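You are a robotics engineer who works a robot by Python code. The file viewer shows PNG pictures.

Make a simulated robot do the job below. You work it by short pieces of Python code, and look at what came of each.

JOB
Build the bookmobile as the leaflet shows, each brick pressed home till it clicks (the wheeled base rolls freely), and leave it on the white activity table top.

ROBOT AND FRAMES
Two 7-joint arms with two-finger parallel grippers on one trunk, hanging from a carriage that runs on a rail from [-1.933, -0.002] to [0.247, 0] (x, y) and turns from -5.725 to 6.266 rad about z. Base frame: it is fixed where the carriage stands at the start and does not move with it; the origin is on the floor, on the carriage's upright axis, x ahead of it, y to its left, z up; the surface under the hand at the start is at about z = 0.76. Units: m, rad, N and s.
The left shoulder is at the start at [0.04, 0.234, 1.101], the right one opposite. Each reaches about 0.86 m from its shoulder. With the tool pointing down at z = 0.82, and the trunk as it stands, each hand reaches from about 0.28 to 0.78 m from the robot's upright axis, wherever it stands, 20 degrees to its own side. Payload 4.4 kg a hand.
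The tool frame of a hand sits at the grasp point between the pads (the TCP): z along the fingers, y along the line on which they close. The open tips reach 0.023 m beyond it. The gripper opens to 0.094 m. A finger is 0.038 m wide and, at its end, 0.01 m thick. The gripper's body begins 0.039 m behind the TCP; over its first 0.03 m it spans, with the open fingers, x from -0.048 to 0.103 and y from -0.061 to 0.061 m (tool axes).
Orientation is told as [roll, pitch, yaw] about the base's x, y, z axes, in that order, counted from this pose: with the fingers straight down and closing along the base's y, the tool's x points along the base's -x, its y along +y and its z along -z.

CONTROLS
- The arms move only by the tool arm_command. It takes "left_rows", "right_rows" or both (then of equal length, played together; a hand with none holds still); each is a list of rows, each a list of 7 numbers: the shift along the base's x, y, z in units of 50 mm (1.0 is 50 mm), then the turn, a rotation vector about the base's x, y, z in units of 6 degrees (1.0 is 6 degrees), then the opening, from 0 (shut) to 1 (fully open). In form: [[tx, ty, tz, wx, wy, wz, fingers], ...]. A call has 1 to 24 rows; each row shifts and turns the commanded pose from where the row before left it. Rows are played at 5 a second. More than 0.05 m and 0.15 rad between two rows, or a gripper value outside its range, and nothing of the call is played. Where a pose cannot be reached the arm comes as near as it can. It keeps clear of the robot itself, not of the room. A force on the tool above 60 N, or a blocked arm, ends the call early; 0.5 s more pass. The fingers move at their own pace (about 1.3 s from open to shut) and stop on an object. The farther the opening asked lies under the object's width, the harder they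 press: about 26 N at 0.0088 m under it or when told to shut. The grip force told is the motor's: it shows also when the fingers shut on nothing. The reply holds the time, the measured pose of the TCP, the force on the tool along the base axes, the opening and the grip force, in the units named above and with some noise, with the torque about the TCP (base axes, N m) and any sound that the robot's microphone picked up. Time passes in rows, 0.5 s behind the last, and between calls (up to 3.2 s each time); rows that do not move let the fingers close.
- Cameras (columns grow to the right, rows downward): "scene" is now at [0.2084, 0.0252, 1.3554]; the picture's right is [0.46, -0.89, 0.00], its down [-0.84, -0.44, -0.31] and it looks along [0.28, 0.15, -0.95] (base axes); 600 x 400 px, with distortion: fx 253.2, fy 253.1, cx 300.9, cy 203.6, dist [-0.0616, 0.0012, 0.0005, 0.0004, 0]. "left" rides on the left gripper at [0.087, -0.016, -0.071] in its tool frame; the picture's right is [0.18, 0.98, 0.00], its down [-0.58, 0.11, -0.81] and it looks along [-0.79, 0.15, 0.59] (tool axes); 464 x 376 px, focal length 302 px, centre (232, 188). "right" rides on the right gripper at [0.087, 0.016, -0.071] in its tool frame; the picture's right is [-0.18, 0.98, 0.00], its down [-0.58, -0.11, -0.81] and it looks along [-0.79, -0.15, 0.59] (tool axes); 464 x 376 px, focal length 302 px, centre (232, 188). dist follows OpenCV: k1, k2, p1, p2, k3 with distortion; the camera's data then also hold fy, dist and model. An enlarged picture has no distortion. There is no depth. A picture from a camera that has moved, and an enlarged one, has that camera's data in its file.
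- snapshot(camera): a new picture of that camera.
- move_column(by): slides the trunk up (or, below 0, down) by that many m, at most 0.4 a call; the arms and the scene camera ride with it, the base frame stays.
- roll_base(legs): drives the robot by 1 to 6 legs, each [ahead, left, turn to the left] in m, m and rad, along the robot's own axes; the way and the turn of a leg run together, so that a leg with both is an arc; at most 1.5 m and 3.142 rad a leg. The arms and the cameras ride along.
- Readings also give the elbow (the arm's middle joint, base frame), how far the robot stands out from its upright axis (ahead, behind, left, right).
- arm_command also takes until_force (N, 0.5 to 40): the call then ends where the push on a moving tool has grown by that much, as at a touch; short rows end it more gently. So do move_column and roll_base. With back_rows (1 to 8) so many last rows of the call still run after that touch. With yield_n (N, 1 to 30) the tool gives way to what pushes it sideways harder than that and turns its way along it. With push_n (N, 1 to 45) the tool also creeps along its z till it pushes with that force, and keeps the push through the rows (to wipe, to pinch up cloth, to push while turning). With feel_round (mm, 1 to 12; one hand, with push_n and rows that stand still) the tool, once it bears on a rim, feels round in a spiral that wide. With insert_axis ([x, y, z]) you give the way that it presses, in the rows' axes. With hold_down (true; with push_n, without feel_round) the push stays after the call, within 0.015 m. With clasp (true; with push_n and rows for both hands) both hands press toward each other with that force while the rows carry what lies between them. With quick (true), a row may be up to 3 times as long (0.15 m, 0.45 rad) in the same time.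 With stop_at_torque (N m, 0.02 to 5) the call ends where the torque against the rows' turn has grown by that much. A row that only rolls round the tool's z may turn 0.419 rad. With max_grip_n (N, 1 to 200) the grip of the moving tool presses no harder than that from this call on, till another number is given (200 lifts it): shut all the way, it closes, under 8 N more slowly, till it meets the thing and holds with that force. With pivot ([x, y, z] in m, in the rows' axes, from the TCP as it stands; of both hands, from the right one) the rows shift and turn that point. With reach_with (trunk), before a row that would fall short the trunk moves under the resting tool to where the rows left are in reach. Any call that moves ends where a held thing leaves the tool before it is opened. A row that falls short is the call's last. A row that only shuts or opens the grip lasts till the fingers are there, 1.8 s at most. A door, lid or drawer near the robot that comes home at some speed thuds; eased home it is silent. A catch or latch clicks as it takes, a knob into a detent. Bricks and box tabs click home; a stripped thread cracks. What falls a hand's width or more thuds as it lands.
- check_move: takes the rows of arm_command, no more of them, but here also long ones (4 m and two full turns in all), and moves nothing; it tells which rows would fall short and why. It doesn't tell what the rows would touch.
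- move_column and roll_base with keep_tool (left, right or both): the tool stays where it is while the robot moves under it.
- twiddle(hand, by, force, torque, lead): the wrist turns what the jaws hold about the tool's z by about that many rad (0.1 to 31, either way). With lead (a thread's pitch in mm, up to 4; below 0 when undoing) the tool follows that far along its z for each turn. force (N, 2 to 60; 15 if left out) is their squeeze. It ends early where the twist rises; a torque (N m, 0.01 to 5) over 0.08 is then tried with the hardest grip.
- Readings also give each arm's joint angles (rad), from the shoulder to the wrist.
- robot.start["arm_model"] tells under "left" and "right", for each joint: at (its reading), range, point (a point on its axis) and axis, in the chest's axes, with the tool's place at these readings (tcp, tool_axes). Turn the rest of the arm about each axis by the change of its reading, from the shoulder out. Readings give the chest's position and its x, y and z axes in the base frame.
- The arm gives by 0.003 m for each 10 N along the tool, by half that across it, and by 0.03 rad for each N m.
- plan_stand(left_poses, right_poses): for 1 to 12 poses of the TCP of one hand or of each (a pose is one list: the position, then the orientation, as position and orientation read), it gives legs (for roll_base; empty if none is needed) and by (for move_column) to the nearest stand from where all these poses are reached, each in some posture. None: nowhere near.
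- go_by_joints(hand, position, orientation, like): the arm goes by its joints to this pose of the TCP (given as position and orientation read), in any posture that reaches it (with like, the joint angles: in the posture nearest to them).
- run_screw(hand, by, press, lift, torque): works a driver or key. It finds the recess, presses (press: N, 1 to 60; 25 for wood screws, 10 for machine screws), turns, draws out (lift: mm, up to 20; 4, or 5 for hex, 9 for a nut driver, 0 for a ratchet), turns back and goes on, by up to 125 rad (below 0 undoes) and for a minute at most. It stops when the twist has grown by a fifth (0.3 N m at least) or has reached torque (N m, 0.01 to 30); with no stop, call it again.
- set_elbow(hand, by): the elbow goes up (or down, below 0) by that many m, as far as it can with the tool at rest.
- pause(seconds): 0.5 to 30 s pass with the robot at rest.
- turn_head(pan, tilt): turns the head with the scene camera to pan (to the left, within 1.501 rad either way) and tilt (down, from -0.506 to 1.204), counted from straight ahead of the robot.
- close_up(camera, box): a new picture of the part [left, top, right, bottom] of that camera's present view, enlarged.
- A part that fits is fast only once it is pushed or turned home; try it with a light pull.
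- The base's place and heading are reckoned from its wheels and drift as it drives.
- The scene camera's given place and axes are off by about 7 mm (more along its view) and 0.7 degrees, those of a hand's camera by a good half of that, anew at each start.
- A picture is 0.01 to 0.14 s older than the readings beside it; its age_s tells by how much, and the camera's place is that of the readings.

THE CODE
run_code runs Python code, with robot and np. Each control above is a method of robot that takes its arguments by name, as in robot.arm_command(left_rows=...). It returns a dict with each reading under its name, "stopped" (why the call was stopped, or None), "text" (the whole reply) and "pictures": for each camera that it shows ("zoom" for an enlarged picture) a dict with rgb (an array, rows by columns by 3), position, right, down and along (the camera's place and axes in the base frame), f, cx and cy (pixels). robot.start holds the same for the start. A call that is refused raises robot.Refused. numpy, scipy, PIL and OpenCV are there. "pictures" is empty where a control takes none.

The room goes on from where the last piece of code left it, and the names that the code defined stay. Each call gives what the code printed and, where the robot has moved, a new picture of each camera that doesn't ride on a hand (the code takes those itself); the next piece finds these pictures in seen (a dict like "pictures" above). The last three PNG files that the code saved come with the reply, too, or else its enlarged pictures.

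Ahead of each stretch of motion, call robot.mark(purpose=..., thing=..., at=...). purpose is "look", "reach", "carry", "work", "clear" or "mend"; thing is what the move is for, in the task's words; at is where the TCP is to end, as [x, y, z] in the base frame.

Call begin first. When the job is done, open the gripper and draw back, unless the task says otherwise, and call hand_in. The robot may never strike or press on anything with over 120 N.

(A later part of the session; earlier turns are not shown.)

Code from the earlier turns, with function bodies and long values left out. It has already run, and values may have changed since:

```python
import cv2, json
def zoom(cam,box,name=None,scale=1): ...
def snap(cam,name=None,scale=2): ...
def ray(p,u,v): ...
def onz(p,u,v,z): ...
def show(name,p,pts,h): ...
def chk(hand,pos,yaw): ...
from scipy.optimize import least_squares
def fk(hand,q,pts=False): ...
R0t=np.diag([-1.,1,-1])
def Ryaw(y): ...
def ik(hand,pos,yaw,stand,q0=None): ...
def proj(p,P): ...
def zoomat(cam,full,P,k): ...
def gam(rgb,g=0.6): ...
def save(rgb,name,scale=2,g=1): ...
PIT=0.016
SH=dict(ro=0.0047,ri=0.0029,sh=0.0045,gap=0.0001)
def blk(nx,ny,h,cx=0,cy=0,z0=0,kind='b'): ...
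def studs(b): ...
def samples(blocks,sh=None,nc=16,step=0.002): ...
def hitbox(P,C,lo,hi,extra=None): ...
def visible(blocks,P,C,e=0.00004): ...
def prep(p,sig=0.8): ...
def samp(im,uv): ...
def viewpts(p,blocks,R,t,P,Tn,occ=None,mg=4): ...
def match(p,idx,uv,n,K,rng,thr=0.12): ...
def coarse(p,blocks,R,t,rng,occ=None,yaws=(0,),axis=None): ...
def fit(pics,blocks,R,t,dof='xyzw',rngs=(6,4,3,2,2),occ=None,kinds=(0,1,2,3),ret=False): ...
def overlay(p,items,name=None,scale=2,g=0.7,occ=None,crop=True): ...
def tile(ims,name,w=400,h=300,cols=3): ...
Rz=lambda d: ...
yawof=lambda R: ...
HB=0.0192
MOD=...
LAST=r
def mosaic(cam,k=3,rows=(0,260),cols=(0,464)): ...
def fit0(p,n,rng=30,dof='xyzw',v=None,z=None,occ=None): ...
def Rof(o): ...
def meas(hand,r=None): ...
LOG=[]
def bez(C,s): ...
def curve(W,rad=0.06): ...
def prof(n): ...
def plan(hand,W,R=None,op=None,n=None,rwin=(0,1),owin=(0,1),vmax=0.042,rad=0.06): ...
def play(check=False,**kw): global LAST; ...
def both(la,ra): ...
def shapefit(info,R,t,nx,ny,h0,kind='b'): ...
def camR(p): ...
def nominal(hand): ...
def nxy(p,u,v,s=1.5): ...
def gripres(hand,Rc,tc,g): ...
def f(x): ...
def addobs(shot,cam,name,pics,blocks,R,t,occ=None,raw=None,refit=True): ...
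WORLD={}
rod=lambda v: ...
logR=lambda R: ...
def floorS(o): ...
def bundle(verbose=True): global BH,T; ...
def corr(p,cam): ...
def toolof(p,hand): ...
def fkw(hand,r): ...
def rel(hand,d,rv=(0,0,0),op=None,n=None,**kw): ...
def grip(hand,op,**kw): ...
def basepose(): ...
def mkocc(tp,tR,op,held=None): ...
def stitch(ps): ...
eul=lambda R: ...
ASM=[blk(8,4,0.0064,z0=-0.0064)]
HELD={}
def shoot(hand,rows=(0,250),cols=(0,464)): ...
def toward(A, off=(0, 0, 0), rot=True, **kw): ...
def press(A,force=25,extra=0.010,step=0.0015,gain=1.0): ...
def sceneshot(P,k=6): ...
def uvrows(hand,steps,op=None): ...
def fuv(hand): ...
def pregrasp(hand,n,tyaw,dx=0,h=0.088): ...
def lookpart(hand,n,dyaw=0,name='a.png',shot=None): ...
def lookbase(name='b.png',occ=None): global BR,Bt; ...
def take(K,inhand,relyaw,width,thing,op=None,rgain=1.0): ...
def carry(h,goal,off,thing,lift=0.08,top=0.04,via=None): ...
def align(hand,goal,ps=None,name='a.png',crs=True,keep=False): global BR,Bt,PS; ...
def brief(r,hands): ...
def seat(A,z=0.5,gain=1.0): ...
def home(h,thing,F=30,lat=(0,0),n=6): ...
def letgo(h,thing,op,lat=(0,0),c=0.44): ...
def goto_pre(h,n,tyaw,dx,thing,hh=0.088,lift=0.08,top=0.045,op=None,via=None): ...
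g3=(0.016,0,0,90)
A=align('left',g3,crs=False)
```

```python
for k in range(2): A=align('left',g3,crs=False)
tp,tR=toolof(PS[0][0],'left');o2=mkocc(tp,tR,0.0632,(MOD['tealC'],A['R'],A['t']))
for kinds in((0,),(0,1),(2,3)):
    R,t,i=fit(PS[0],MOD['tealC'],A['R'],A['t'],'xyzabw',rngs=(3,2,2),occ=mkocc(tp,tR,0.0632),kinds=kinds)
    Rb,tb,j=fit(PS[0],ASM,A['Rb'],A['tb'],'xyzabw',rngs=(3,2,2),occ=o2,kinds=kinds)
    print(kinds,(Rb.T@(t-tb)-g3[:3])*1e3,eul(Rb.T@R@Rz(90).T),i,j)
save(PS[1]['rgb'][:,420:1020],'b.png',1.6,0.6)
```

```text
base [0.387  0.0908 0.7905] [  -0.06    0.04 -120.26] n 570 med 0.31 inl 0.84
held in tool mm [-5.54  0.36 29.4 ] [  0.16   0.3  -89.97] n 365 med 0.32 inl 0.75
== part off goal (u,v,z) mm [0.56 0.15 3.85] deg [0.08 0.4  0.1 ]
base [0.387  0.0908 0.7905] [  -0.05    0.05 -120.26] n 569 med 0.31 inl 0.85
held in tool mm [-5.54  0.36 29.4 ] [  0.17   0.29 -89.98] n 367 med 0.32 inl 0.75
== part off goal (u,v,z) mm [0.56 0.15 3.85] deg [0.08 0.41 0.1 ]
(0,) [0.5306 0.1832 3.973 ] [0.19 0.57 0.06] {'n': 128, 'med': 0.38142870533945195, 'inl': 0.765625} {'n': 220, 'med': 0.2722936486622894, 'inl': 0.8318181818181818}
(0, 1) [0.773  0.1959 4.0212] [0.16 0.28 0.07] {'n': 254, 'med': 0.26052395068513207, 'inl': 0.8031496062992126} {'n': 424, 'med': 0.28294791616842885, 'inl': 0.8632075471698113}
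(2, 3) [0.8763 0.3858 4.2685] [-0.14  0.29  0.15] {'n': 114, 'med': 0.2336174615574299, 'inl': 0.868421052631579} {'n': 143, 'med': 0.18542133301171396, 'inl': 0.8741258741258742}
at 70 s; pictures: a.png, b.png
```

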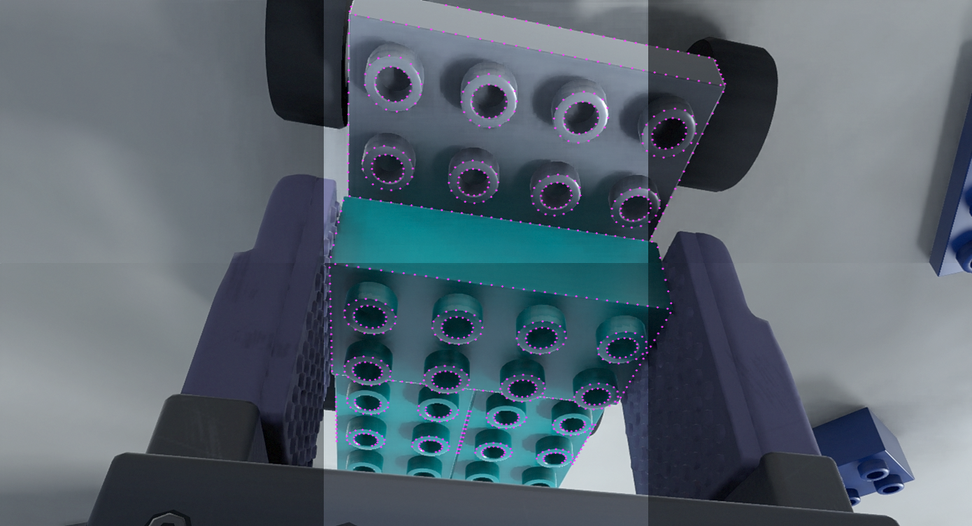

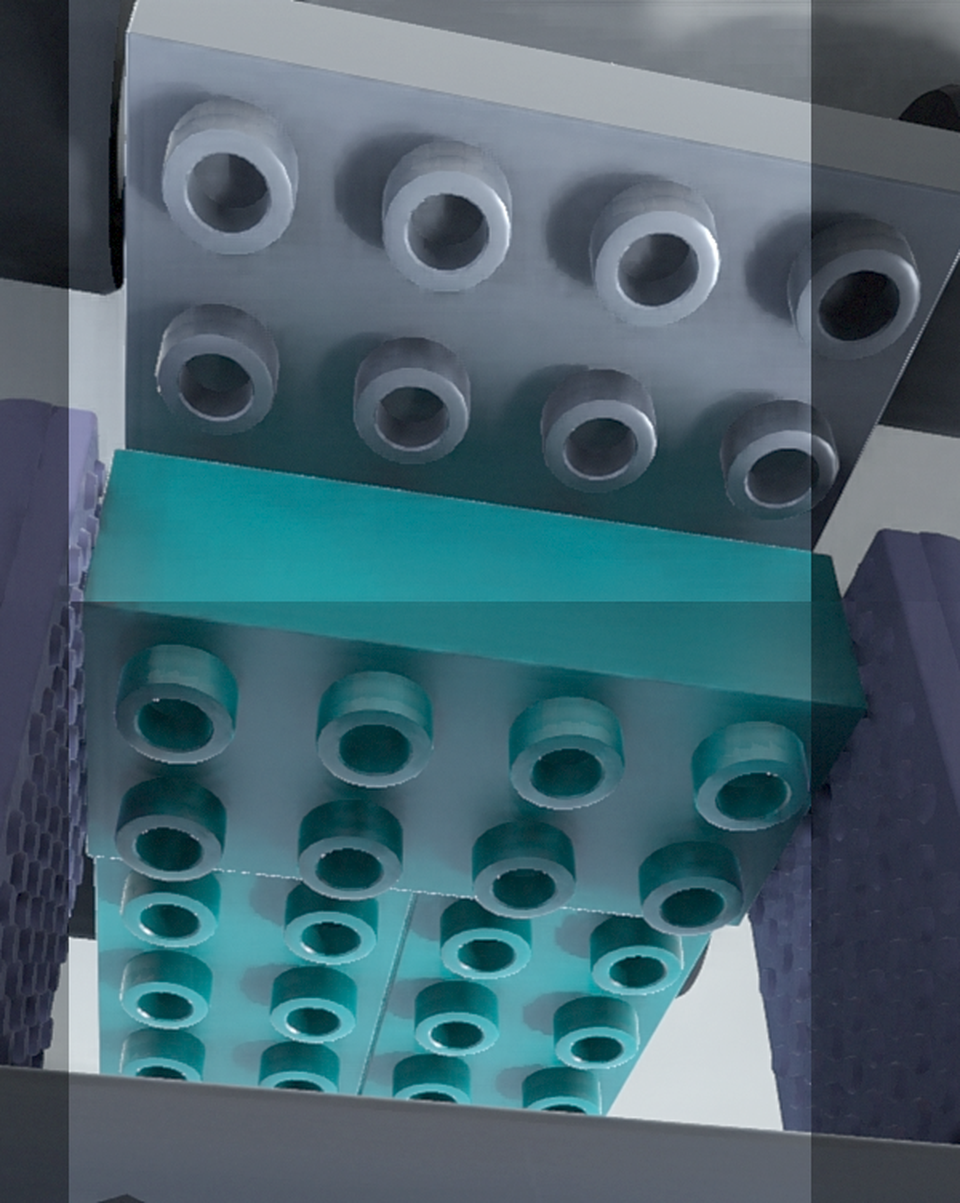

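```python
play(left=uvrows('left',[(0,0,2.6),(-0.65,-0.3,0.3),(0,0,-1.5),(0,0,-1.4)]));fuv('left')
A=align('left',g3,crs=False)
```

```text
t 70.8 stopped: None heard: None {}
  left [0.3778, 0.0729, 0.8238] ori [-0.006, -0.004, 1.043] F [-0.8, 0.1, 7.2] open 0.0632 grip 26.1
F uvz [ 0.3168 -0.7414  7.2   ] M [-0.2109  0.1432  0.01  ]
base [0.3888 0.0905 0.7906] [   0.04   -0.05 -120.32] n 570 med 0.30 inl 0.86
held in tool mm [-5.53  0.36 29.4 ] [  0.15   0.31 -89.96] n 367 med 0.31 inl 0.75
== part off goal (u,v,z) mm [0.59 0.04 3.84] deg [0.06 0.46 0.08]
at 71 s; pictures: scene, a.png
```

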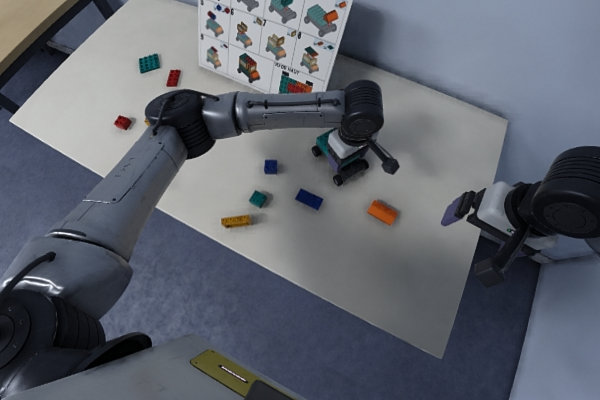

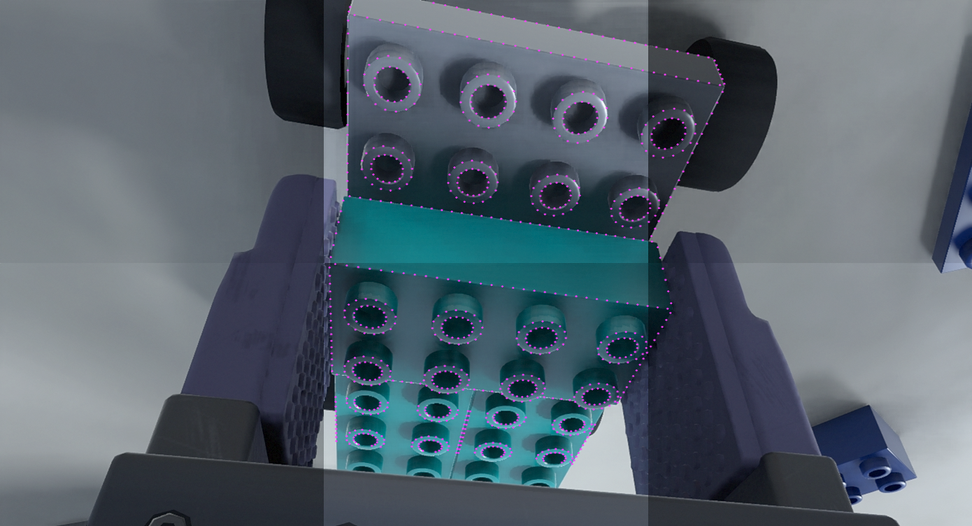

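```python
robot.mark(purpose='mend',thing='third teal 2x4 brick',at=[0.378,0.073,0.821])
play(left=uvrows('left',[(0,0,3.3),(0,0,3.2),(-0.4,0,0)]));fuv('left')
A=align('left',g3,crs=False)
for L in LOG[-6:]: print(L['left_joint angles'],L['chest position'])
```

```text
t 71.7 stopped: None heard: None {}
  left [0.3787, 0.0703, 0.827] ori [-0.01, 0.0, 1.042] F [0.5, -0.3, -0.7] open 0.0632 grip 25.7
F uvz [ 0.0066  0.5831 -0.7   ] M [ 0.0101 -0.0173 -0.04  ]
base [0.388  0.0908 0.79  ] [  -0.06    0.04 -120.3 ] n 559 med 0.31 inl 0.82
held in tool mm [-5.54  0.38 29.44] [  0.05   0.33 -89.95] n 366 med 0.33 inl 0.78
== part off goal (u,v,z) mm [ 0.95 -0.03  6.38] deg [0.25 0.14 0.09]
[1.215, 0.386, -1.311, 1.611, 1.246, -1.696, 2.204] [-0.1554, -0.0012, 1.0993]
[1.192, 0.396, -1.325, 1.618, 1.22, -1.676, 2.194] [-0.1553, -0.001, 1.0993]
[1.175, 0.401, -1.328, 1.611, 1.201, -1.651, 2.183] [-0.1552, -0.0011, 1.0993]
[1.173, 0.396, -1.33, 1.607, 1.199, -1.653, 2.183] [-0.1552, -0.0007, 1.0995]
[1.171, 0.4, -1.33, 1.607, 1.199, -1.655, 2.182] [-0.1549, -0.0009, 1.0994]
[1.175, 0.4, -1.325, 1.613, 1.203, -1.656, 2.183] [-0.1551, -0.0009, 1.0993]
at 72 s; pictures: scene, a.png
```

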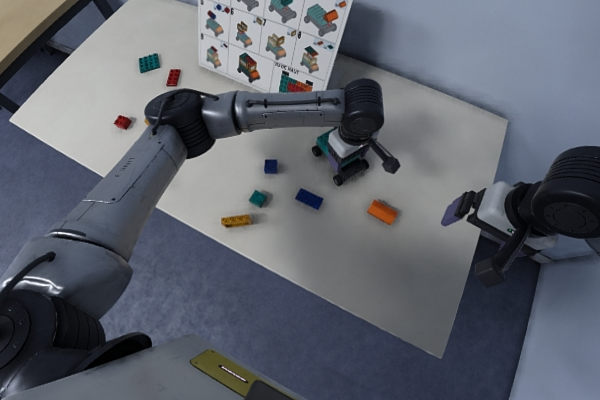

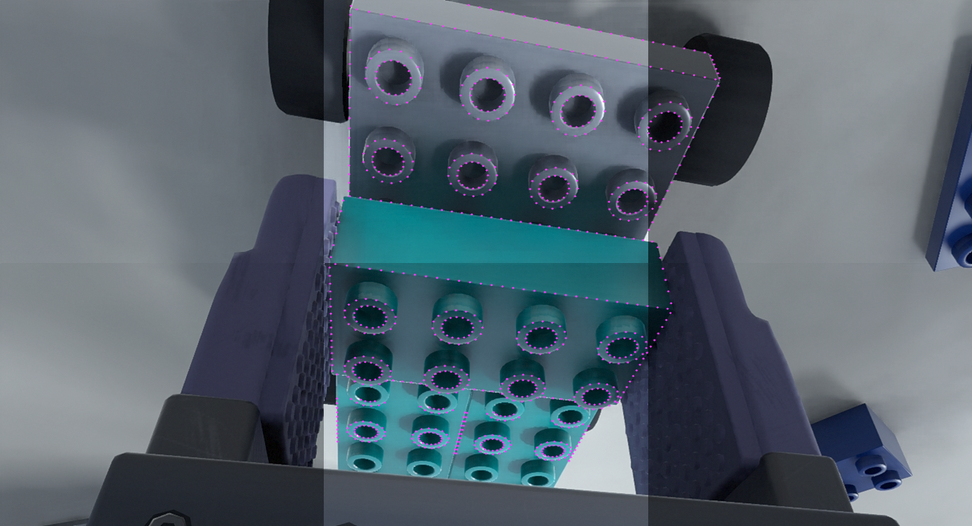

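```python
def creep(A,tol=0.25,nmax=4,zc=4.7,bias=(0,0)):
    h=A['hand']
    for k in range(nmax):
        e=A['e']*1e3-np.r_[bias,0]
        if np.abs(e[:2]).max()<tol and e[2]<zc+1.0: return A,True
        if e[2]<zc-0.7: break
        play(**{h:uvrows(h,[(-0.85*e[0],-0.85*e[1],-max(0,0.65*(e[2]-zc)))])})
        A=align(h,A['goal'],crs=False,keep=True)
    e=A['e']*1e3-np.r_[bias,0]
    return A,np.abs(e[:2]).max()<tol
A,ok=creep(A)
if ok:
    seat(A,gain=0);A=align('left',g3,crs=False,keep=True)
```

```text
t 72.1 stopped: None heard: None {}
  left [0.3766, 0.0707, 0.8256] ori [-0.01, -0.001, 1.042] F [-0.6, -0.9, -0.2] open 0.0632 grip 25.6
base [0.3882 0.0901 0.7895] [   0.06   -0.   -120.2 ] n 553 med 0.30 inl 0.85
== part off goal (u,v,z) mm [0.47 0.1  6.48] deg [0.22 0.16 0.11]
t 72.6 stopped: None heard: None {}
  left [0.379, 0.0711, 0.8245] ori [-0.01, 0.0, 1.042] F [-0.5, 0.0, -0.1] open 0.0632 grip 26.3
base [0.3875 0.0911 0.7892] [   0.04    0.08 -120.22] n 560 med 0.31 inl 0.83
== part off goal (u,v,z) mm [-0.03  0.37  5.41] deg [0.23 0.14 0.1 ]
t 73.1 stopped: None heard: None {}
  left [0.3776, 0.0728, 0.8234] ori [-0.01, -0.001, 1.042] F [0.2, -0.6, 0.9] open 0.0632 grip 26.1
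base [0.3879 0.0913 0.7904] [   0.06    0.02 -120.27] n 575 med 0.33 inl 0.84
== part off goal (u,v,z) mm [0.18 0.17 3.93] deg [0.23 0.16 0.09]
t 74.0 stopped: None heard: None {}
  left [0.3785, 0.0726, 0.8225] ori [-0.008, -0.005, 1.044] F [-0.7, 1.1, 4.5] open 0.0632 grip 26.2
F uvz [-0.5971 -1.1591  4.5   ] M [-0.1346  0.0719  0.03  ]
base [0.3887 0.0925 0.7908] [   0.14    0.09 -120.3 ] n 572 med 0.34 inl 0.82
== part off goal (u,v,z) mm [0.17 0.16 3.8 ] deg [0.01 0.3  0.12]
at 74 s; pictures: scene, a.png
```

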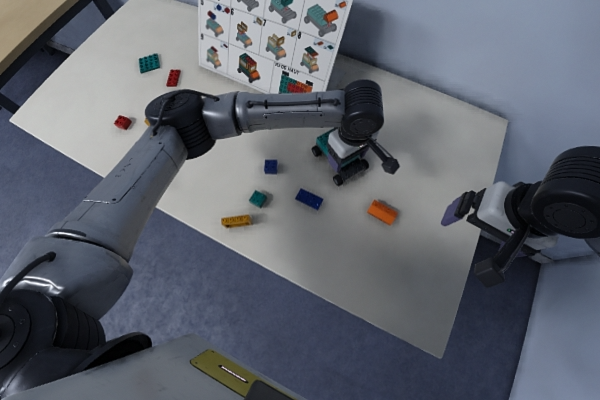

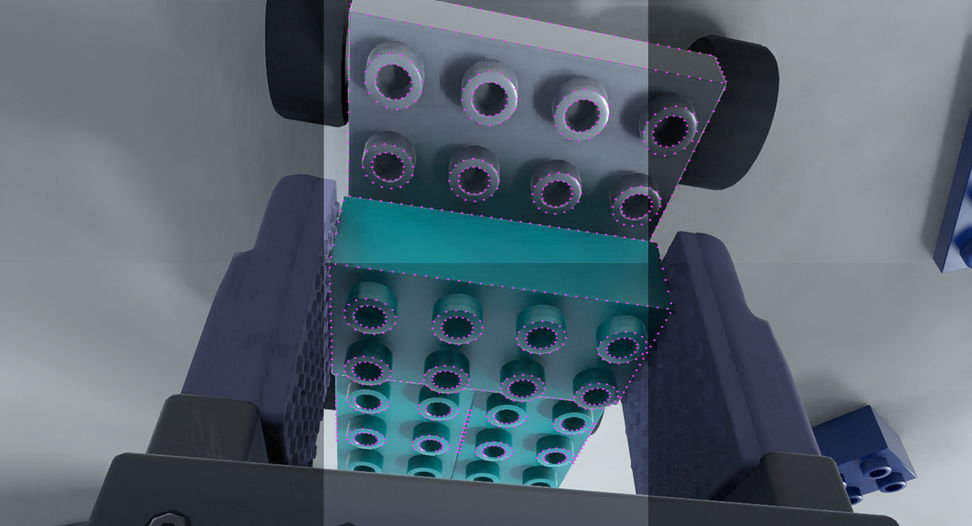

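```python
robot.mark(purpose='work',thing='third teal 2x4 brick',at=[0.378,0.073,0.819])
play(left=uvrows('left',[(0,-0.6,-1.5),(0,-0.5,-2),(0,-0.3,-2)]));fuv('left')
A=align('left',g3,crs=False,keep=True)
```

```text
t 75.0 stopped: None heard: None {}
  left [0.3797, 0.0734, 0.8238] ori [-0.006, -0.009, 1.045] F [1.0, -0.8, 15.2] open 0.0632 grip 26.3
F uvz [ 0.1861  1.267  15.2   ] M [-0.3234  0.2164  0.01  ]
base [0.3886 0.0937 0.7896] [   0.1     0.02 -120.31] n 578 med 0.34 inl 0.84
== part off goal (u,v,z) mm [0.15 0.17 3.68] deg [-0.08  0.56  0.11]
at 75 s; pictures: scene, a.png
```

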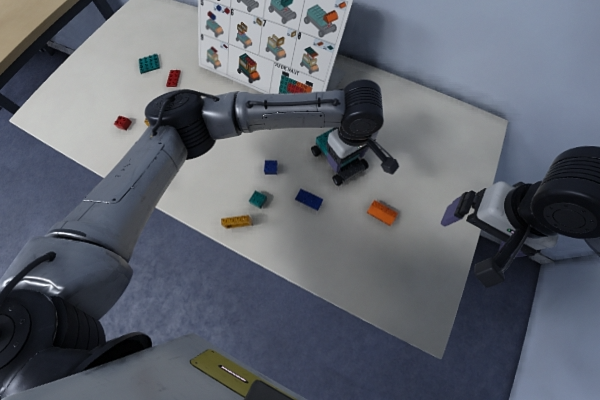

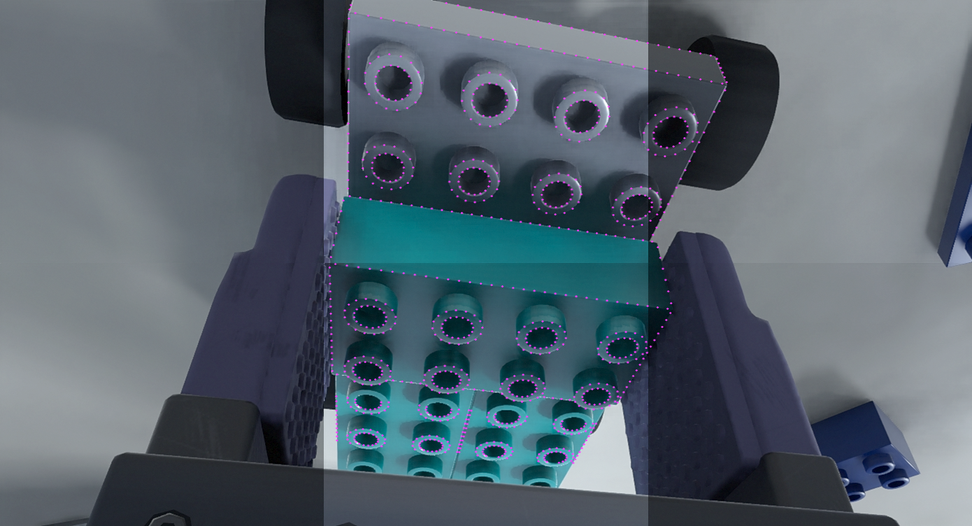

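```python
robot.mark(purpose='mend',thing='third teal 2x4 brick',at=[0.379,0.074,0.821])
play(left=uvrows('left',[(0,0.5,4.5),(0,0.3,4.3),(-0.3,0,1.2),(-1.0,-0.1,0)]));fuv('left')
A=align('left',g3,crs=False,keep=True)
A,ok=creep(A,tol=0.22,bias=(-0.38,0),zc=4.9)
if ok:
    seat(A,gain=0);A=align('left',g3,crs=False,keep=True)
```

```text
t 76.1 stopped: None heard: None {}
  left [0.3763, 0.0739, 0.8262] ori [-0.01, 0.0, 1.043] F [-0.6, -0.5, 0.2] open 0.0632 grip 26.3
F uvz [ 0.7345 -0.2656  0.2   ] M [ 0.005  -0.0086  0.01  ]
base [0.389  0.0918 0.7903] [   0.04   -0.04 -120.15] n 568 med 0.32 inl 0.83
== part off goal (u,v,z) mm [ 0.08 -1.38  4.84] deg [0.25 0.1  0.06]
t 76.6 stopped: None heard: None {}
  left [0.3784, 0.0729, 0.8253] ori [-0.01, 0.0, 1.043] F [0.1, -0.1, 0.6] open 0.0632 grip 26.7
base [0.3896 0.0918 0.79  ] [   0.14    0.04 -120.31] n 559 med 0.31 inl 0.83
== part off goal (u,v,z) mm [-0.22 -0.97  5.32] deg [0.18 0.14 0.11]
t 77.1 stopped: None heard: None {}
  left [0.3787, 0.0733, 0.8238] ori [-0.01, -0.002, 1.043] F [0.2, 0.2, -0.4] open 0.0632 grip 26.0
base [0.3892 0.0917 0.7891] [  -0.01   -0.01 -120.28] n 557 med 0.30 inl 0.84
== part off goal (u,v,z) mm [-0.69  0.15  5.08] deg [0.22 0.14 0.1 ]
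t 77.4 stopped: None heard: None {}
  left [0.3786, 0.0732, 0.8237] ori [-0.01, -0.002, 1.043] F [0.9, 0.0, 0.1] open 0.0632 grip 25.2
base [0.3891 0.0918 0.7897] [  -0.01    0.01 -120.29] n 570 med 0.31 inl 0.82
== part off goal (u,v,z) mm [-0.55  0.2   4.39] deg [0.23 0.13 0.1 ]
t 78.2 stopped: None heard: None {}
  left [0.3795, 0.0727, 0.824] ori [-0.007, -0.001, 1.044] F [-0.7, 1.9, 3.7] open 0.0632 grip 25.9
F uvz [-1.2876 -1.5627  3.7   ] M [-0.1497 -0.0411  0.02  ]
base [0.389  0.0918 0.7895] [  -0.06   -0.17 -120.31] n 578 med 0.31 inl 0.82
== part off goal (u,v,z) mm [0.11 1.01 3.94] deg [0.13 0.14 0.1 ]
at 78 s; pictures: scene, a.png
```

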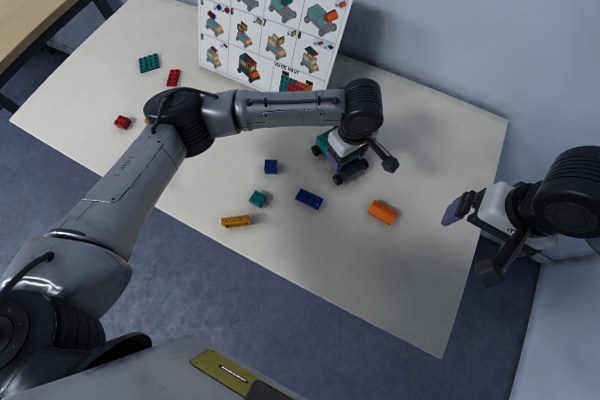

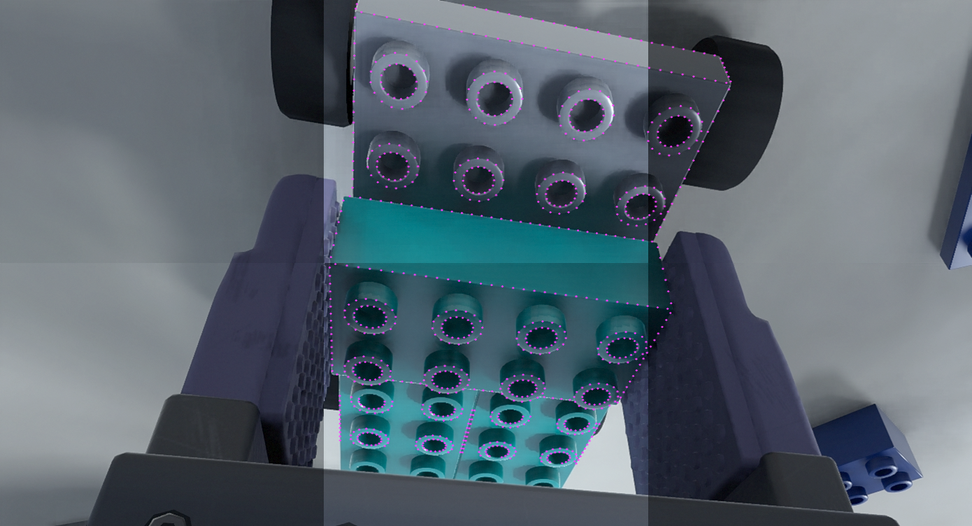

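```python
play(left=uvrows('left',[(0,-0.45,0)]*5));fuv('left')
A=align('left',g3,crs=False,keep=True)
for L in LOG[-8:]: print(np.round(np.degrees(L['left_joint angles']),1),L['chest position'])
```

```text
t 79.5 stopped: None heard: None {}
  left [0.3784, 0.0729, 0.8234] ori [-0.013, -0.002, 1.045] F [0.5, -1.3, 1.9] open 0.0632 grip 26.0
F uvz [0.8699 1.0878 1.9   ] M [ 0.0324 -0.0158 -0.02  ]
base [0.3885 0.0922 0.7903] [   0.02   -0.08 -120.21] n 559 med 0.33 inl 0.83
== part off goal (u,v,z) mm [-0.5  -0.09  3.07] deg [0.3  0.16 0.04]
[ 67.1  22.8 -76.   92.   68.7 -94.8 124.9] [-0.1551, -0.0008, 1.0994]
[ 67.1  22.9 -76.1  92.   68.5 -95.  124.8] [-0.1544, -0.0006, 1.101]
[ 67.9  23.4 -76.8  92.5  69.5 -94.1 125.1] [-0.156, -0.0013, 1.0996]
[ 67.9  23.3 -76.8  92.3  69.5 -94.1 125.1] [-0.156, -0.0013, 1.0996]
[ 67.8  23.2 -76.8  92.1  69.4 -94.  124.9] [-0.1559, -0.0013, 1.0996]
[ 67.8  23.2 -76.8  92.1  69.4 -94.  124.9] [-0.156, -0.0013, 1.0996]
[ 67.8  23.  -76.8  91.7  69.5 -94.1 124.8] [-0.1558, -0.0011, 1.0997]
[ 67.6  23.4 -76.8  92.3  69.2 -93.9 125. ] [-0.1555, -0.0014, 1.0996]
at 80 s; pictures: scene, a.png
```

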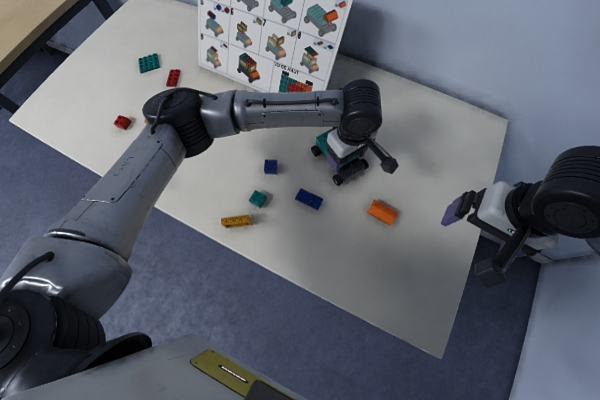

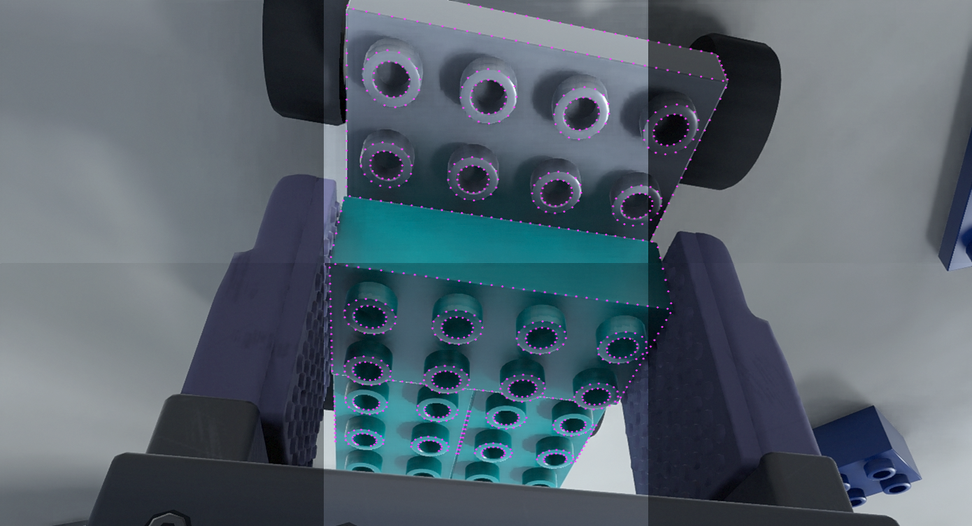

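```python
r=home('left','third teal 2x4 brick',30,(0.8,-1.0))
A=align('left',g3,crs=False)
tp,tR=toolof(PS[0][0],'left');o2=mkocc(tp,tR,0.0632,(MOD['tealC'],A['R'],A['t']))
for kinds in((0,),(1,),(0,1),(2,3)):
    R,t,i=fit(PS[0],MOD['tealC'],A['R'],A['t'],'xyzabw',rngs=(3,2,2),occ=mkocc(tp,tR,0.0632),kinds=kinds)
    Rb,tb,j=fit(PS[0],ASM,A['Rb'],A['tb'],'xyzabw',rngs=(3,2,2),occ=o2,kinds=kinds)
    print(kinds,(Rb.T@(t-tb)-g3[:3])*1e3,eul(Rb.T@R@Rz(90).T),tR.T@(t-tp)*1e3)
PS3=PS;A3=A
```

```text
t 81.0 stopped: None heard: click {}
  left [0.3783, 0.0735, 0.8166] ori [-0.011, -0.005, 1.044] F [-2.42, 1.47, 24.77] open 0.0634 grip 25.8
F uvz [-0.0525 -2.831  24.77  ] M [-0.0855  0.1469  0.08  ]
base [0.388  0.0925 0.7906] [   0.04   -0.08 -120.23] n 525 med 0.34 inl 0.79
held in tool mm [-4.9  -0.01 28.78] [  0.26   0.15 -89.65] n 175 med 0.35 inl 0.72
== part off goal (u,v,z) mm [ 0.05  0.41 -2.07] deg [0.54 0.63 0.28]
(0,) [ 1.5086  0.7398 -0.8901] [ 1.15 -0.79 -0.36] [-3.6129 -0.3191 27.6735]
(1,) [ 1.1257  0.4078 -1.6944] [ 0.42  0.2  -0.04] [-4.0747 -0.0105 28.5859]
(0, 1) [-0.347   0.2822 -2.0527] [0.15 1.43 0.63] [-5.5062  0.134  28.9011]
(2, 3) [-0.0822  0.3894 -2.0075] [0.17 0.91 0.72] [-4.9852 -0.0065 28.6789]
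at 81 s; pictures: scene, a.png
```

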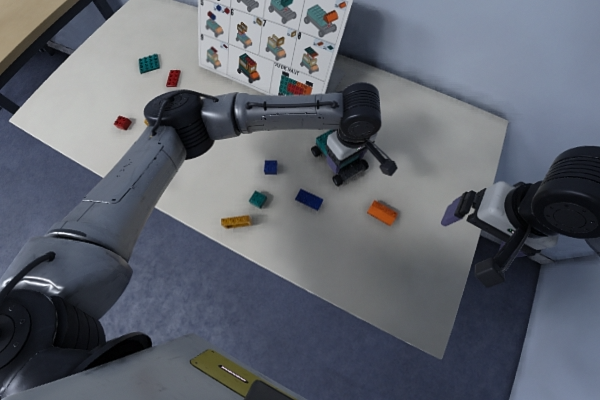

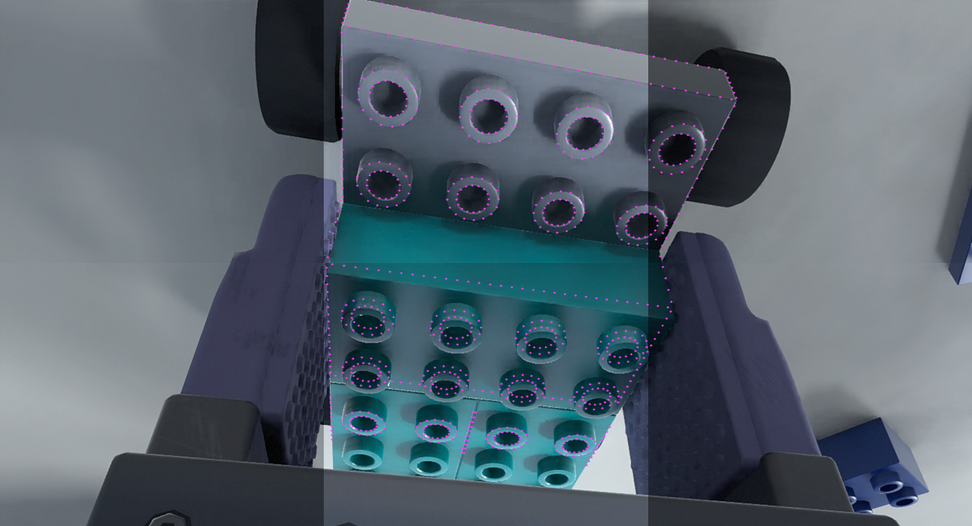

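```python
HELD['left']=('tealC',R0t@Rz(-90),np.array([-5.5,0.37,27.0])*1e-3)
A=align('left',g3,PS3,crs=True)
o2=mkocc(tp,tR,0.0632,(MOD['tealC'],A['R'],A['t']))
for kinds in((0,),(1,),(0,1),(2,3)):
    R,t,i=fit(PS[0],MOD['tealC'],A['R'],A['t'],'xyzabw',rngs=(3,2,2),occ=mkocc(tp,tR,0.0632),kinds=kinds)
    Rb,tb,j=fit(PS[0],ASM,A['Rb'],A['tb'],'xyzabw',rngs=(3,2,2),occ=o2,kinds=kinds)
    print(kinds,(Rb.T@(t-tb)-g3[:3])*1e3,eul(Rb.T@R@Rz(90).T),tR.T@(t-tp)*1e3)
# residuals per tile for the joined model
AS3=ASM+[blk(2,4,HB,0.016,0)]
R,t,i=fit(PS[0],AS3,A['Rb'],A['tb'],'xyzabw',rngs=(3,2,2),occ=mkocc(tp,tR,0.0632),ret=True)
for p,k,q,n,w in i['M']:
    e=((q-proj(p,i['P'][k]@R.T+t))*n).sum(1);kk=i['K'][k]
    print(p['f'],p['cx'],p['cy'],len(k),'shift',np.linalg.lstsq(n*w[:,None],e*w,rcond=None)[0],'ri',np.median(e[kk==0]) if (kk==0).any() else 0,'ro',np.median(e[kk==1]) if (kk==1).any() else 0)
```

```text
base [0.388  0.0925 0.7906] [   0.03   -0.08 -120.23] n 517 med 0.33 inl 0.80
held in tool mm [-5.52  0.44 27.06] [ -0.12   0.75 -89.87] n 339 med 0.36 inl 0.72
== part off goal (u,v,z) mm [-0.55 -0.06 -0.36] deg [-0.05  0.24  0.05]
(0,) [-0.6661 -0.0062 -0.2913] [ 0.09  0.52 -0.03] [-5.7817  0.4172 27.0632]
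(1,) [-0.1077 -0.0236 -0.075 ] [-0.05 -0.07  0.05] [-5.3107  0.4023 26.9639]
(0, 1) [-0.3441 -0.0327 -0.2192] [-0.03  0.07  0.04] [-5.5076  0.4308 27.0611]
(2, 3) [-0.3226  0.0852 -0.0248] [-0.    0.15 -0.22] [-5.2412  0.2925 26.6986]
909.3 235.0 565.5 313 shift [0.1336 0.1473] ri 0.019282404503727386 ro -0.08175538462094778
909.3 -228.2 565.5 81 shift [-0.0689 -0.0086] ri 0.26798479814484194 ro -0.4483775773996712
909.3 235.0 189.5 508 shift [-0.0953  0.2557] ri 0.005156777576039885 ro 0.027981183618779996
909.3 -228.2 189.5 13 shift [-0.9876  1.4156] ri 0 ro 0
at 81 s; pictures: a.png
```

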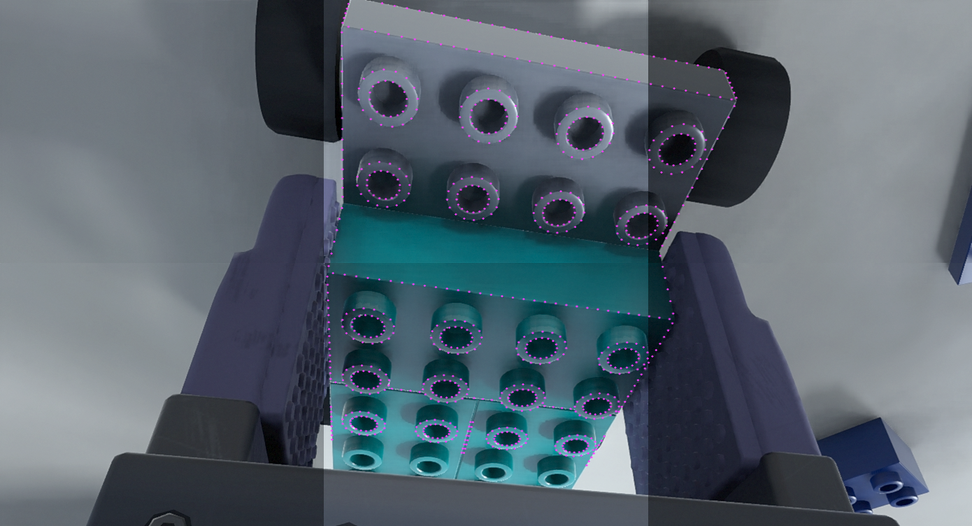

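```python
def perstud(i,R,t,blocks):
    S=np.vstack([studs(b) for b in blocks]);out={}
    for p,k,q,n,w in i['M']:
        e=((q-proj(p,i['P'][k]@R.T+t))*n).sum(1);kk=i['K'][k];sid=np.argmin(np.linalg.norm(i['P'][k][:,None]-(S+[0,0,.0043])[None],axis=2),1)
        for s in np.unique(sid):
            for c in(0,1):
                m=(sid==s)&(kk==c)
                if m.sum()>=12: out.setdefault(tuple(np.round(S[s]*1e3).astype(int).tolist()),{})[c]=np.round(np.linalg.lstsq(np.c_[n[m],np.ones(m.sum())],e[m],rcond=None)[0],2)
    for k,v in sorted(out.items()): print(k,v)
perstud(i,R,t,AS3)
zz=[corr(zoom('left',[l,128,l+77,128+62]),'left') for l in(155,240)]
tile([overlay(p,[(AS3,R,t)],None,1.5,0.6,crop=False) for p in zz],'a.png',696,564,2)
```

```text
(-8, -24, 19) {0: array([-0.21,  0.6 , -0.08]), 1: array([-0.59,  0.11,  0.07])}
(-8, -8, 19) {0: array([-0.32,  0.01, -0.06]), 1: array([-0.46, -0.26,  0.07])}
(-8, 8, 19) {0: array([ 0.27,  0.63, -0.11]), 1: array([-0.2 ,  0.1 ,  0.02])}
(-8, 24, 19) {0: array([ 0.36,  0.15, -0.19]), 1: array([-0.01, -0.05,  0.07])}
(8, -24, 19) {0: array([-0.87,  0.65,  0.27]), 1: array([-0.51, -0.25,  0.01])}
(8, -8, 19) {0: array([-0.14,  0.48,  0.07]), 1: array([-0.03, -0.06,  0.1 ])}
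(8, 8, 19) {0: array([-0.01,  0.5 ,  0.14]), 1: array([-0.2 , -0.25,  0.02])}
(8, 24, 19) {0: array([0.56, 0.59, 0.18]), 1: array([ 0.04, -0.24, -0.17])}
(24, -24, 19) {0: array([-1.59,  0.11,  0.16]), 1: array([-0.62,  0.01, -0.07])}
(24, -8, 19) {0: array([-0.6 ,  0.78,  0.6 ]), 1: array([-0.61,  0.01, -0.12])}
(24, 8, 19) {0: array([0.36, 0.72, 0.71]), 1: array([ 0.04, -0.02, -0.06])}
(24, 24, 19) {0: array([0.99, 0.56, 0.51]), 1: array([ 0.33, -0.03, -0.38])}
(40, -8, 0) {0: array([ 0.56, -0.  ,  0.22]), 1: array([ 0.01,  0.15, -0.01])}
(40, 8, 0) {0: array([ 0.21, -0.25,  0.07]), 1: array([0.23, 0.19, 0.01])}
(40, 24, 0) {0: array([ 0.39, -0.16, -0.09]), 1: array([ 0.43,  0.22, -0.1 ])}
(56, -24, 0) {0: array([0.31, 0.18, 0.39]), 1: array([-0.82,  0.25, -0.35])}
(56, -8, 0) {0: array([0.24, 0.04, 0.23]), 1: array([-0.23,  0.09, -0.27])}
(56, 8, 0) {0: array([0.16, 0.19, 0.08]), 1: array([ 0.03,  0.35, -0.18])}
(56, 24, 0) {0: array([0.59, 0.17, 0.16]), 1: array([ 0.27,  0.36, -0.09])}
at 81 s; pictures: a.png
```

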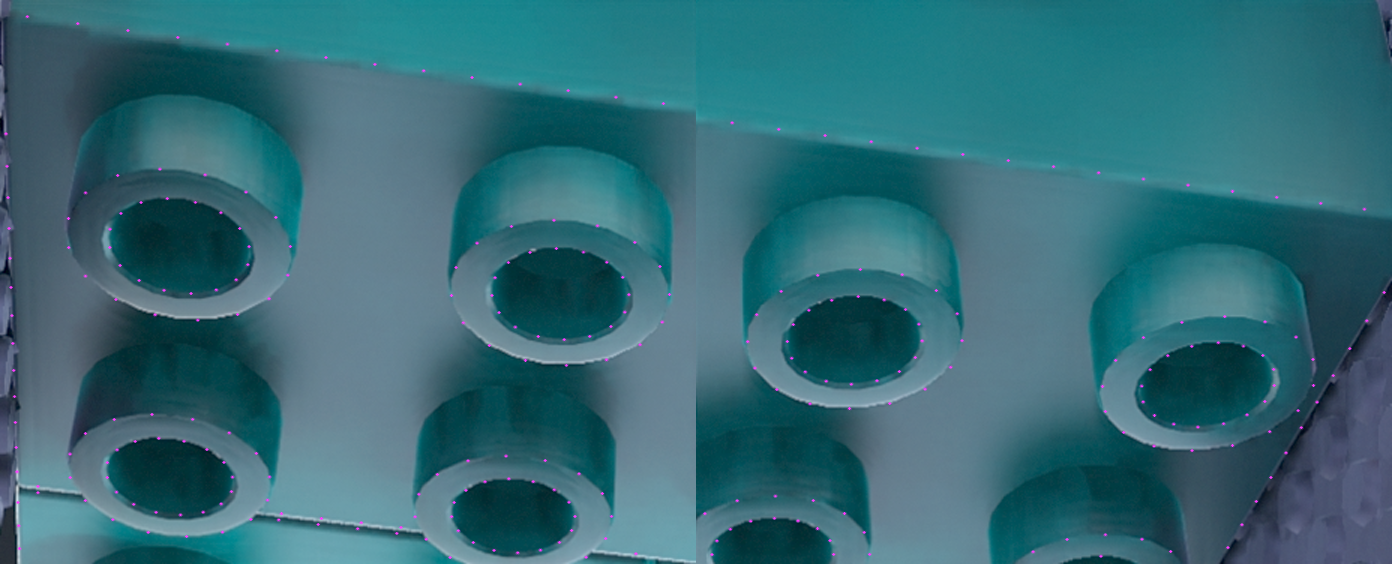

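```python
def visible(blocks,P,C,e=0.00004):
    vis=np.ones(len(P),bool);D=C-P
    for b in blocks:
        hx=b['nx']*PIT/2-SH['gap'];hy=b['ny']*PIT/2-SH['gap'];ex=None
        if b['kind']=='s':
            n=np.array([b['h']-SH.get('lip',0.004),0,hx]);n/=np.linalg.norm(n);ex=(n,n@np.array([b['cx'],0,b['z0']+b['h']])-e)
        vis&=~hitbox(P,C,np.array([b['cx']-hx+e,b['cy']-hy+e,b['z0']+e]),np.array([b['cx']+hx-e,b['cy']+hy-e,b['z0']+b['h']-e]),ex)
        for s in studs(b):
            q=P[:,:2]-s[:2];d=D[:,:2];A=(d*d).sum(1);B=(q*d).sum(1);Cc=(q*q).sum(1)-0.00467**2
            disc=B*B-A*Cc;ok=disc>0;sq=np.sqrt(np.maximum(disc,0));t1=(-B-sq)/A;t2=(-B+sq)/A
            z1=(s[2]-P[:,2])/D[:,2];z2=(s[2]+SH['sh']-e-P[:,2])/D[:,2]
            tn=np.maximum(np.maximum(t1,np.minimum(z1,z2)),0);tf=np.minimum(t2,np.maximum(z1,z2))
            vis&=~(ok&(tf>tn))
    return vis
def samples2(blocks,C):
    P,Tn,K=samples(blocks);S=np.vstack([studs(b) for b in blocks]);d=C[:2]-S[:,:2];L=np.linalg.norm(d,axis=1);a0=np.arctan2(d[:,1],d[:,0]);da=np.arccos(np.clip(0.0047/L,0,1));Q=[]
    for sg in(-1,1):
        for z in(0.001,0.0018,0.0026,0.0034): Q.append(S+np.c_[0.0047*np.cos(a0+sg*da),0.0047*np.sin(a0+sg*da),np.full(len(S),z)])
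    Q=np.vstack(Q);return np.vstack([P,Q]),np.vstack([Tn,np.tile([0,0,1.],(len(Q),1))]),np.r_[K,np.full(len(Q),4)]
KW=np.array([0.35,1,0.8,0.8,1])
def fit(pics,blocks,R,t,dof='xyzw',rngs=(6,4,3,2,2),occ=None,kinds=(0,1,2,3,4),ret=False):
    P,Tn,K=samples2(blocks,R.T@(np.array(pics[0]['position'])-t));free=[i for i,c in enumerate('xyzabw') if c in dof]
    for rng in rngs:
        M=[]
        for p in pics:
            idx,uv,n=viewpts(p,blocks,R,t,P,Tn,occ);k=np.isin(K[idx],kinds)
            if k.sum()>3:
                i,q,n,w=match(p,idx[k],uv[k],n[k],K,rng);M.append((p,i,q,n,w*(KW[K[i].astype(int)] if rng<=3 else 1)))
        def pose(x):
            y=np.zeros(6);y[free]=x;return R@cv2.Rodrigues(y[3:]*0.02)[0],t+R@y[:3]*1e-3
        def f(x):
            R2,t2=pose(x)
            return np.concatenate([w*((proj(p,P[i]@R2.T+t2)-q)*n).sum(1) for p,i,q,n,w in M])
        s=least_squares(f,np.zeros(len(free)),loss='cauchy',f_scale=max(0.4,rng/5));R,t=pose(s.x)
    info=dict(n=len(s.fun),med=float(np.median(np.abs(s.fun))),inl=float((np.abs(s.fun)<0.7).mean()))
    if ret: info['M']=M;info['P']=P;info['K']=K
    return R,t,info
A=align('left',g3,PS3,crs=False)
for kinds in((4,),(1,4),(1,2,3,4)):
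    R,t,i=fit(PS[0],MOD['tealC'],A['R'],A['t'],'xyzabw' if len(kinds)>1 else 'xyz',rngs=(3,2,2),occ=mkocc(tp,tR,0.0632),kinds=kinds)
    Rb,tb,j=fit(PS[0],ASM,A['Rb'],A['tb'],'xyzabw',rngs=(3,2,2),occ=o2,kinds=kinds)
    print(kinds,(Rb.T@(t-tb)-g3[:3])*1e3,eul(Rb.T@R@Rz(90).T),tR.T@(t-tp)*1e3)
```

```text
base [0.388  0.0925 0.7907] [   0.08   -0.14 -120.26] n 606 med 0.24 inl 0.85
held in tool mm [-5.37  0.41 26.97] [ -0.22   0.72 -89.91] n 400 med 0.24 inl 0.87
== part off goal (u,v,z) mm [-0.45 -0.06 -0.3 ] deg [-0.07  0.21  0.04]
Traceback (most recent call last):
  File "code53", line 41, in <module>
    R,t,i=fit(PS[0],MOD['tealC'],A['R'],A['t'],'xyzabw' if len(kinds)>1 else 'xyz',rngs=(3,2,2),occ=mkocc(tp,tR,0.0632),kinds=kinds)
          ~~~^^^^^^^^^^^^^^^^^^^^^^^^^^^^^^^^^^^^^^^^^^^^^^^^^^^^^^^^^^^^^^^^^^^^^^^^^^^^^^^^^^^^^^^^^^^^^^^^^^^^^^^^^^^^^^^^^^^^^^^
  File "code53", line 35, in fit
    s=least_squares(f,np.zeros(len(free)),loss='cauchy',f_scale=max(0.4,rng/5));R,t=pose(s.x)
  File "code53", line 34, in f
    return np.concatenate([w*((proj(p,P[i]@R2.T+t2)-q)*n).sum(1) for p,i,q,n,w in M])
           ~~~~~~~~~~~~~~^^^^^^^^^^^^^^^^^^^^^^^^^^^^^^^^^^^^^^^^^^^^^^^^^^^^^^^^^^^^
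ValueError: need at least one array to concatenate
at 81 s; pictures: a.png
```

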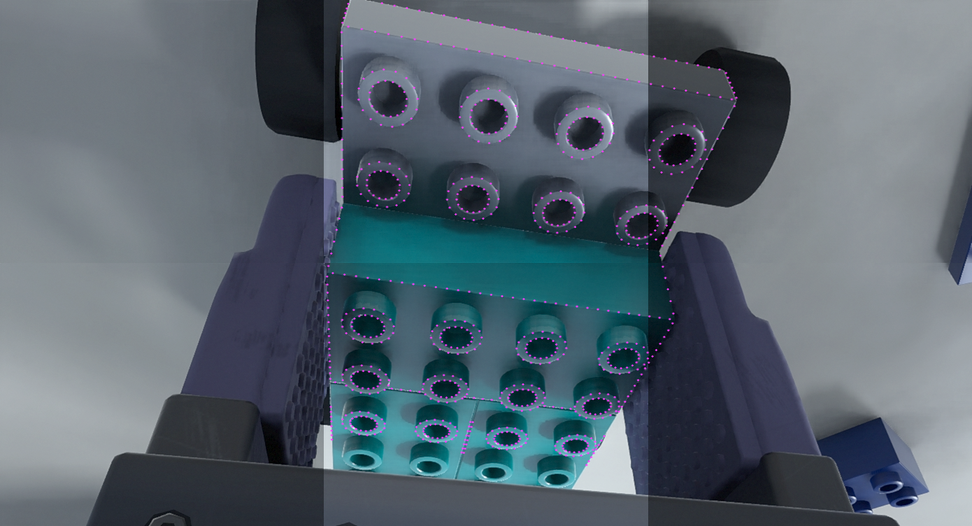

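```python
for kinds in((1,4),(0,1,4),(1,3,4),(1,2,4),(1,2,3,4)):
    R,t,i=fit(PS[0],MOD['tealC'],A['R'],A['t'],'xyzabw',rngs=(3,2,2),occ=mkocc(tp,tR,0.0632),kinds=kinds)
    Rb,tb,j=fit(PS[0],ASM,A['Rb'],A['tb'],'xyzabw',rngs=(3,2,2),occ=o2,kinds=kinds)
    print(kinds,(Rb.T@(t-tb)-g3[:3])*1e3,eul(Rb.T@R@Rz(90).T),tR.T@(t-tp)*1e3,tR.T@(tb+Rb@g3[:3]-tp)*1e3)
R,t,i=fit(PS[0],AS3,A['Rb'],A['tb'],'xyzabw',rngs=(3,2,2),occ=mkocc(tp,tR,0.0632),kinds=(1,4))
print(tR.T@(t+R@g3[:3]-tp)*1e3)
P,Tn,Kk=samples2(AS3,R.T@(PS[0][0]['position']-t));res={}
for p in PS[0]:
    idx,uv,n=viewpts(p,AS3,R,t,P,Tn,mkocc(tp,tR,0.0632))
    if len(idx)<4: continue
    k,q,n,w=match(p,idx,uv,n,Kk,4);d=q-proj(p,P[k]@R.T+t)
    for kk,dd in zip(k,d):
        if Kk[kk] in(2,3): res.setdefault(tuple(np.round(P[kk]*(1-np.abs(Tn[kk]))*1e3).tolist())+('uvz'[np.abs(Tn[kk]).argmax()],),[]).append(dd)
for k,v in sorted(res.items()):
    if len(v)>3: print(k,len(v),np.round(np.median(v,0),2),np.round(np.std(v,0),2))
save(PS[1]['rgb'][:50,:50],'a.png',1)
```

```text
(1, 4) [-0.0474 -0.0326 -0.0348] [-0.09 -0.1   0.08] [-5.2684  0.392  26.9342] [-5.2211  0.359  26.8997]
(0, 1, 4) [-0.1609 -0.026  -0.1094] [-0.05 -0.01  0.05] [-5.321   0.3929 26.9531] [-5.1606  0.3656 26.8434]
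(1, 3, 4) [-0.5905 -0.1117 -0.3921] [-0.15  0.38  0.09] [-5.4774  0.4323 27.0432] [-4.8904  0.316  26.6471]
(1, 2, 4) [-0.3502 -0.0491 -0.2462] [-0.05  0.11  0.04] [-5.3348  0.4024 26.9644] [-4.9863  0.3501 26.7165]
(1, 2, 3, 4) [-0.5507 -0.0842 -0.3525] [-0.12  0.28  0.08] [-5.4681  0.4326 27.0267] [-4.9202  0.3438 26.6709]
[-5.1998  0.3604 26.8772]
(0.0, -32.0, 0.0, 'u') 16 [0.85 0.44] [0.38 0.2 ]
(-0.0, -32.0, 19.0, 'u') 27 [0.05 0.03] [0.79 0.48]
(-0.0, -0.0, 19.0, 'u') 24 [0.72 0.21] [1.32 0.39]
(-0.0, -0.0, 19.0, 'v') 29 [ 0.07 -0.65] [0.12 1.03]
(0.0, 32.0, 0.0, 'u') 16 [-0.87  0.  ] [1.13 0.  ]
(-0.0, 32.0, 19.0, 'u') 28 [-0.58  0.02] [1.03 0.03]
(32.0, -32.0, 0.0, 'z') 6 [-0.38  0.09] [0.35 0.08]
(32.0, -0.0, 0.0, 'v') 31 [-0.15  0.99] [0.11 0.7 ]
(32.0, -0.0, 19.0, 'v') 31 [-0.16  1.17] [0.11 0.79]
(32.0, 32.0, 0.0, 'z') 5 [0.09 0.02] [1.3 0.3]
(64.0, -32.0, -0.0, 'z') 6 [ 0.92 -0.38] [0.13 0.05]
(64.0, -0.0, -10.0, 'v') 30 [ 0.31 -1.57] [0.05 0.27]
(64.0, -0.0, 0.0, 'v') 31 [ 0.18 -0.96] [0.04 0.2 ]
(64.0, 32.0, -0.0, 'z') 5 [-0.79 -0.25] [0.11 0.04]
at 81 s; pictures: a.png
```

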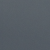

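```python
KW[:]=[0.25,1,0.15,0.15,1]
ASM.append(blk(2,4,HB,0.016,0))
print(LAST['left_contact_force'])
letgo('left','third teal 2x4 brick',0.9,lat=(-0.5,1.0))
la=goto_pre('left','red',WORLD['red'][2]+90,0,'red 2x2 brick',op=0.6)
ra=goto_pre('right','slope',WORLD['slope'][2]-180,-0.005,'orange slope');ra['W']=ra['W'][1:];ra['op']=0.9
rows=both(la,ra);print(len(rows['left']))
play(check=True,**rows)
SH['lip']=0.0055
K=lookpart('right','slope',shot='r2');lookbase()
```

```text
[-2.2, 1.9, 24.1]
t 81.8 stopped: None heard: None {}
  left [0.3781, 0.0732, 0.8166] ori [-0.011, -0.005, 1.044] F [0.6, -0.2, 6.2] open 0.0634 grip 25.6
F uvz [-0.1296  0.619   6.2   ] M [-0.0648  0.1706  0.01  ]
t 83.1 stopped: None heard: None {}
  left [0.3778, 0.0731, 0.8168] ori [-0.011, -0.005, 1.044] F [-0.08, -0.09, -0.22] open 0.0842 grip 0.0
22
t 88.0 stopped: None heard: None {}
  left [0.2189, 0.6944, 0.8433] ori [0.005, 0.003, 0.127] F [0.4, 0.1, 0.8] open 0.0561 grip 0.1
  right [0.3022, -0.0614, 0.8473] ori [-0.002, 0.003, -0.089] F [-0.5, 0.0, -0.6] open 0.0842 grip 0.2
slope [ 0.3056 -0.0628  0.7581] [  0.     0.   175.01] {'n': 294, 'med': 0.08754530560803353, 'inl': 0.9217687074829932} in tool mm [-1.39 -0.39 88.91] tool [-0.05  0.11 -5.06]
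base by scene [0.3916 0.0905 0.79  ] [   0.     0.  -120.3] {'n': 1893, 'med': 0.08125462250960482, 'inl': 0.9281563655573164}
at 88 s; pictures: scene, a.png, b.png
```

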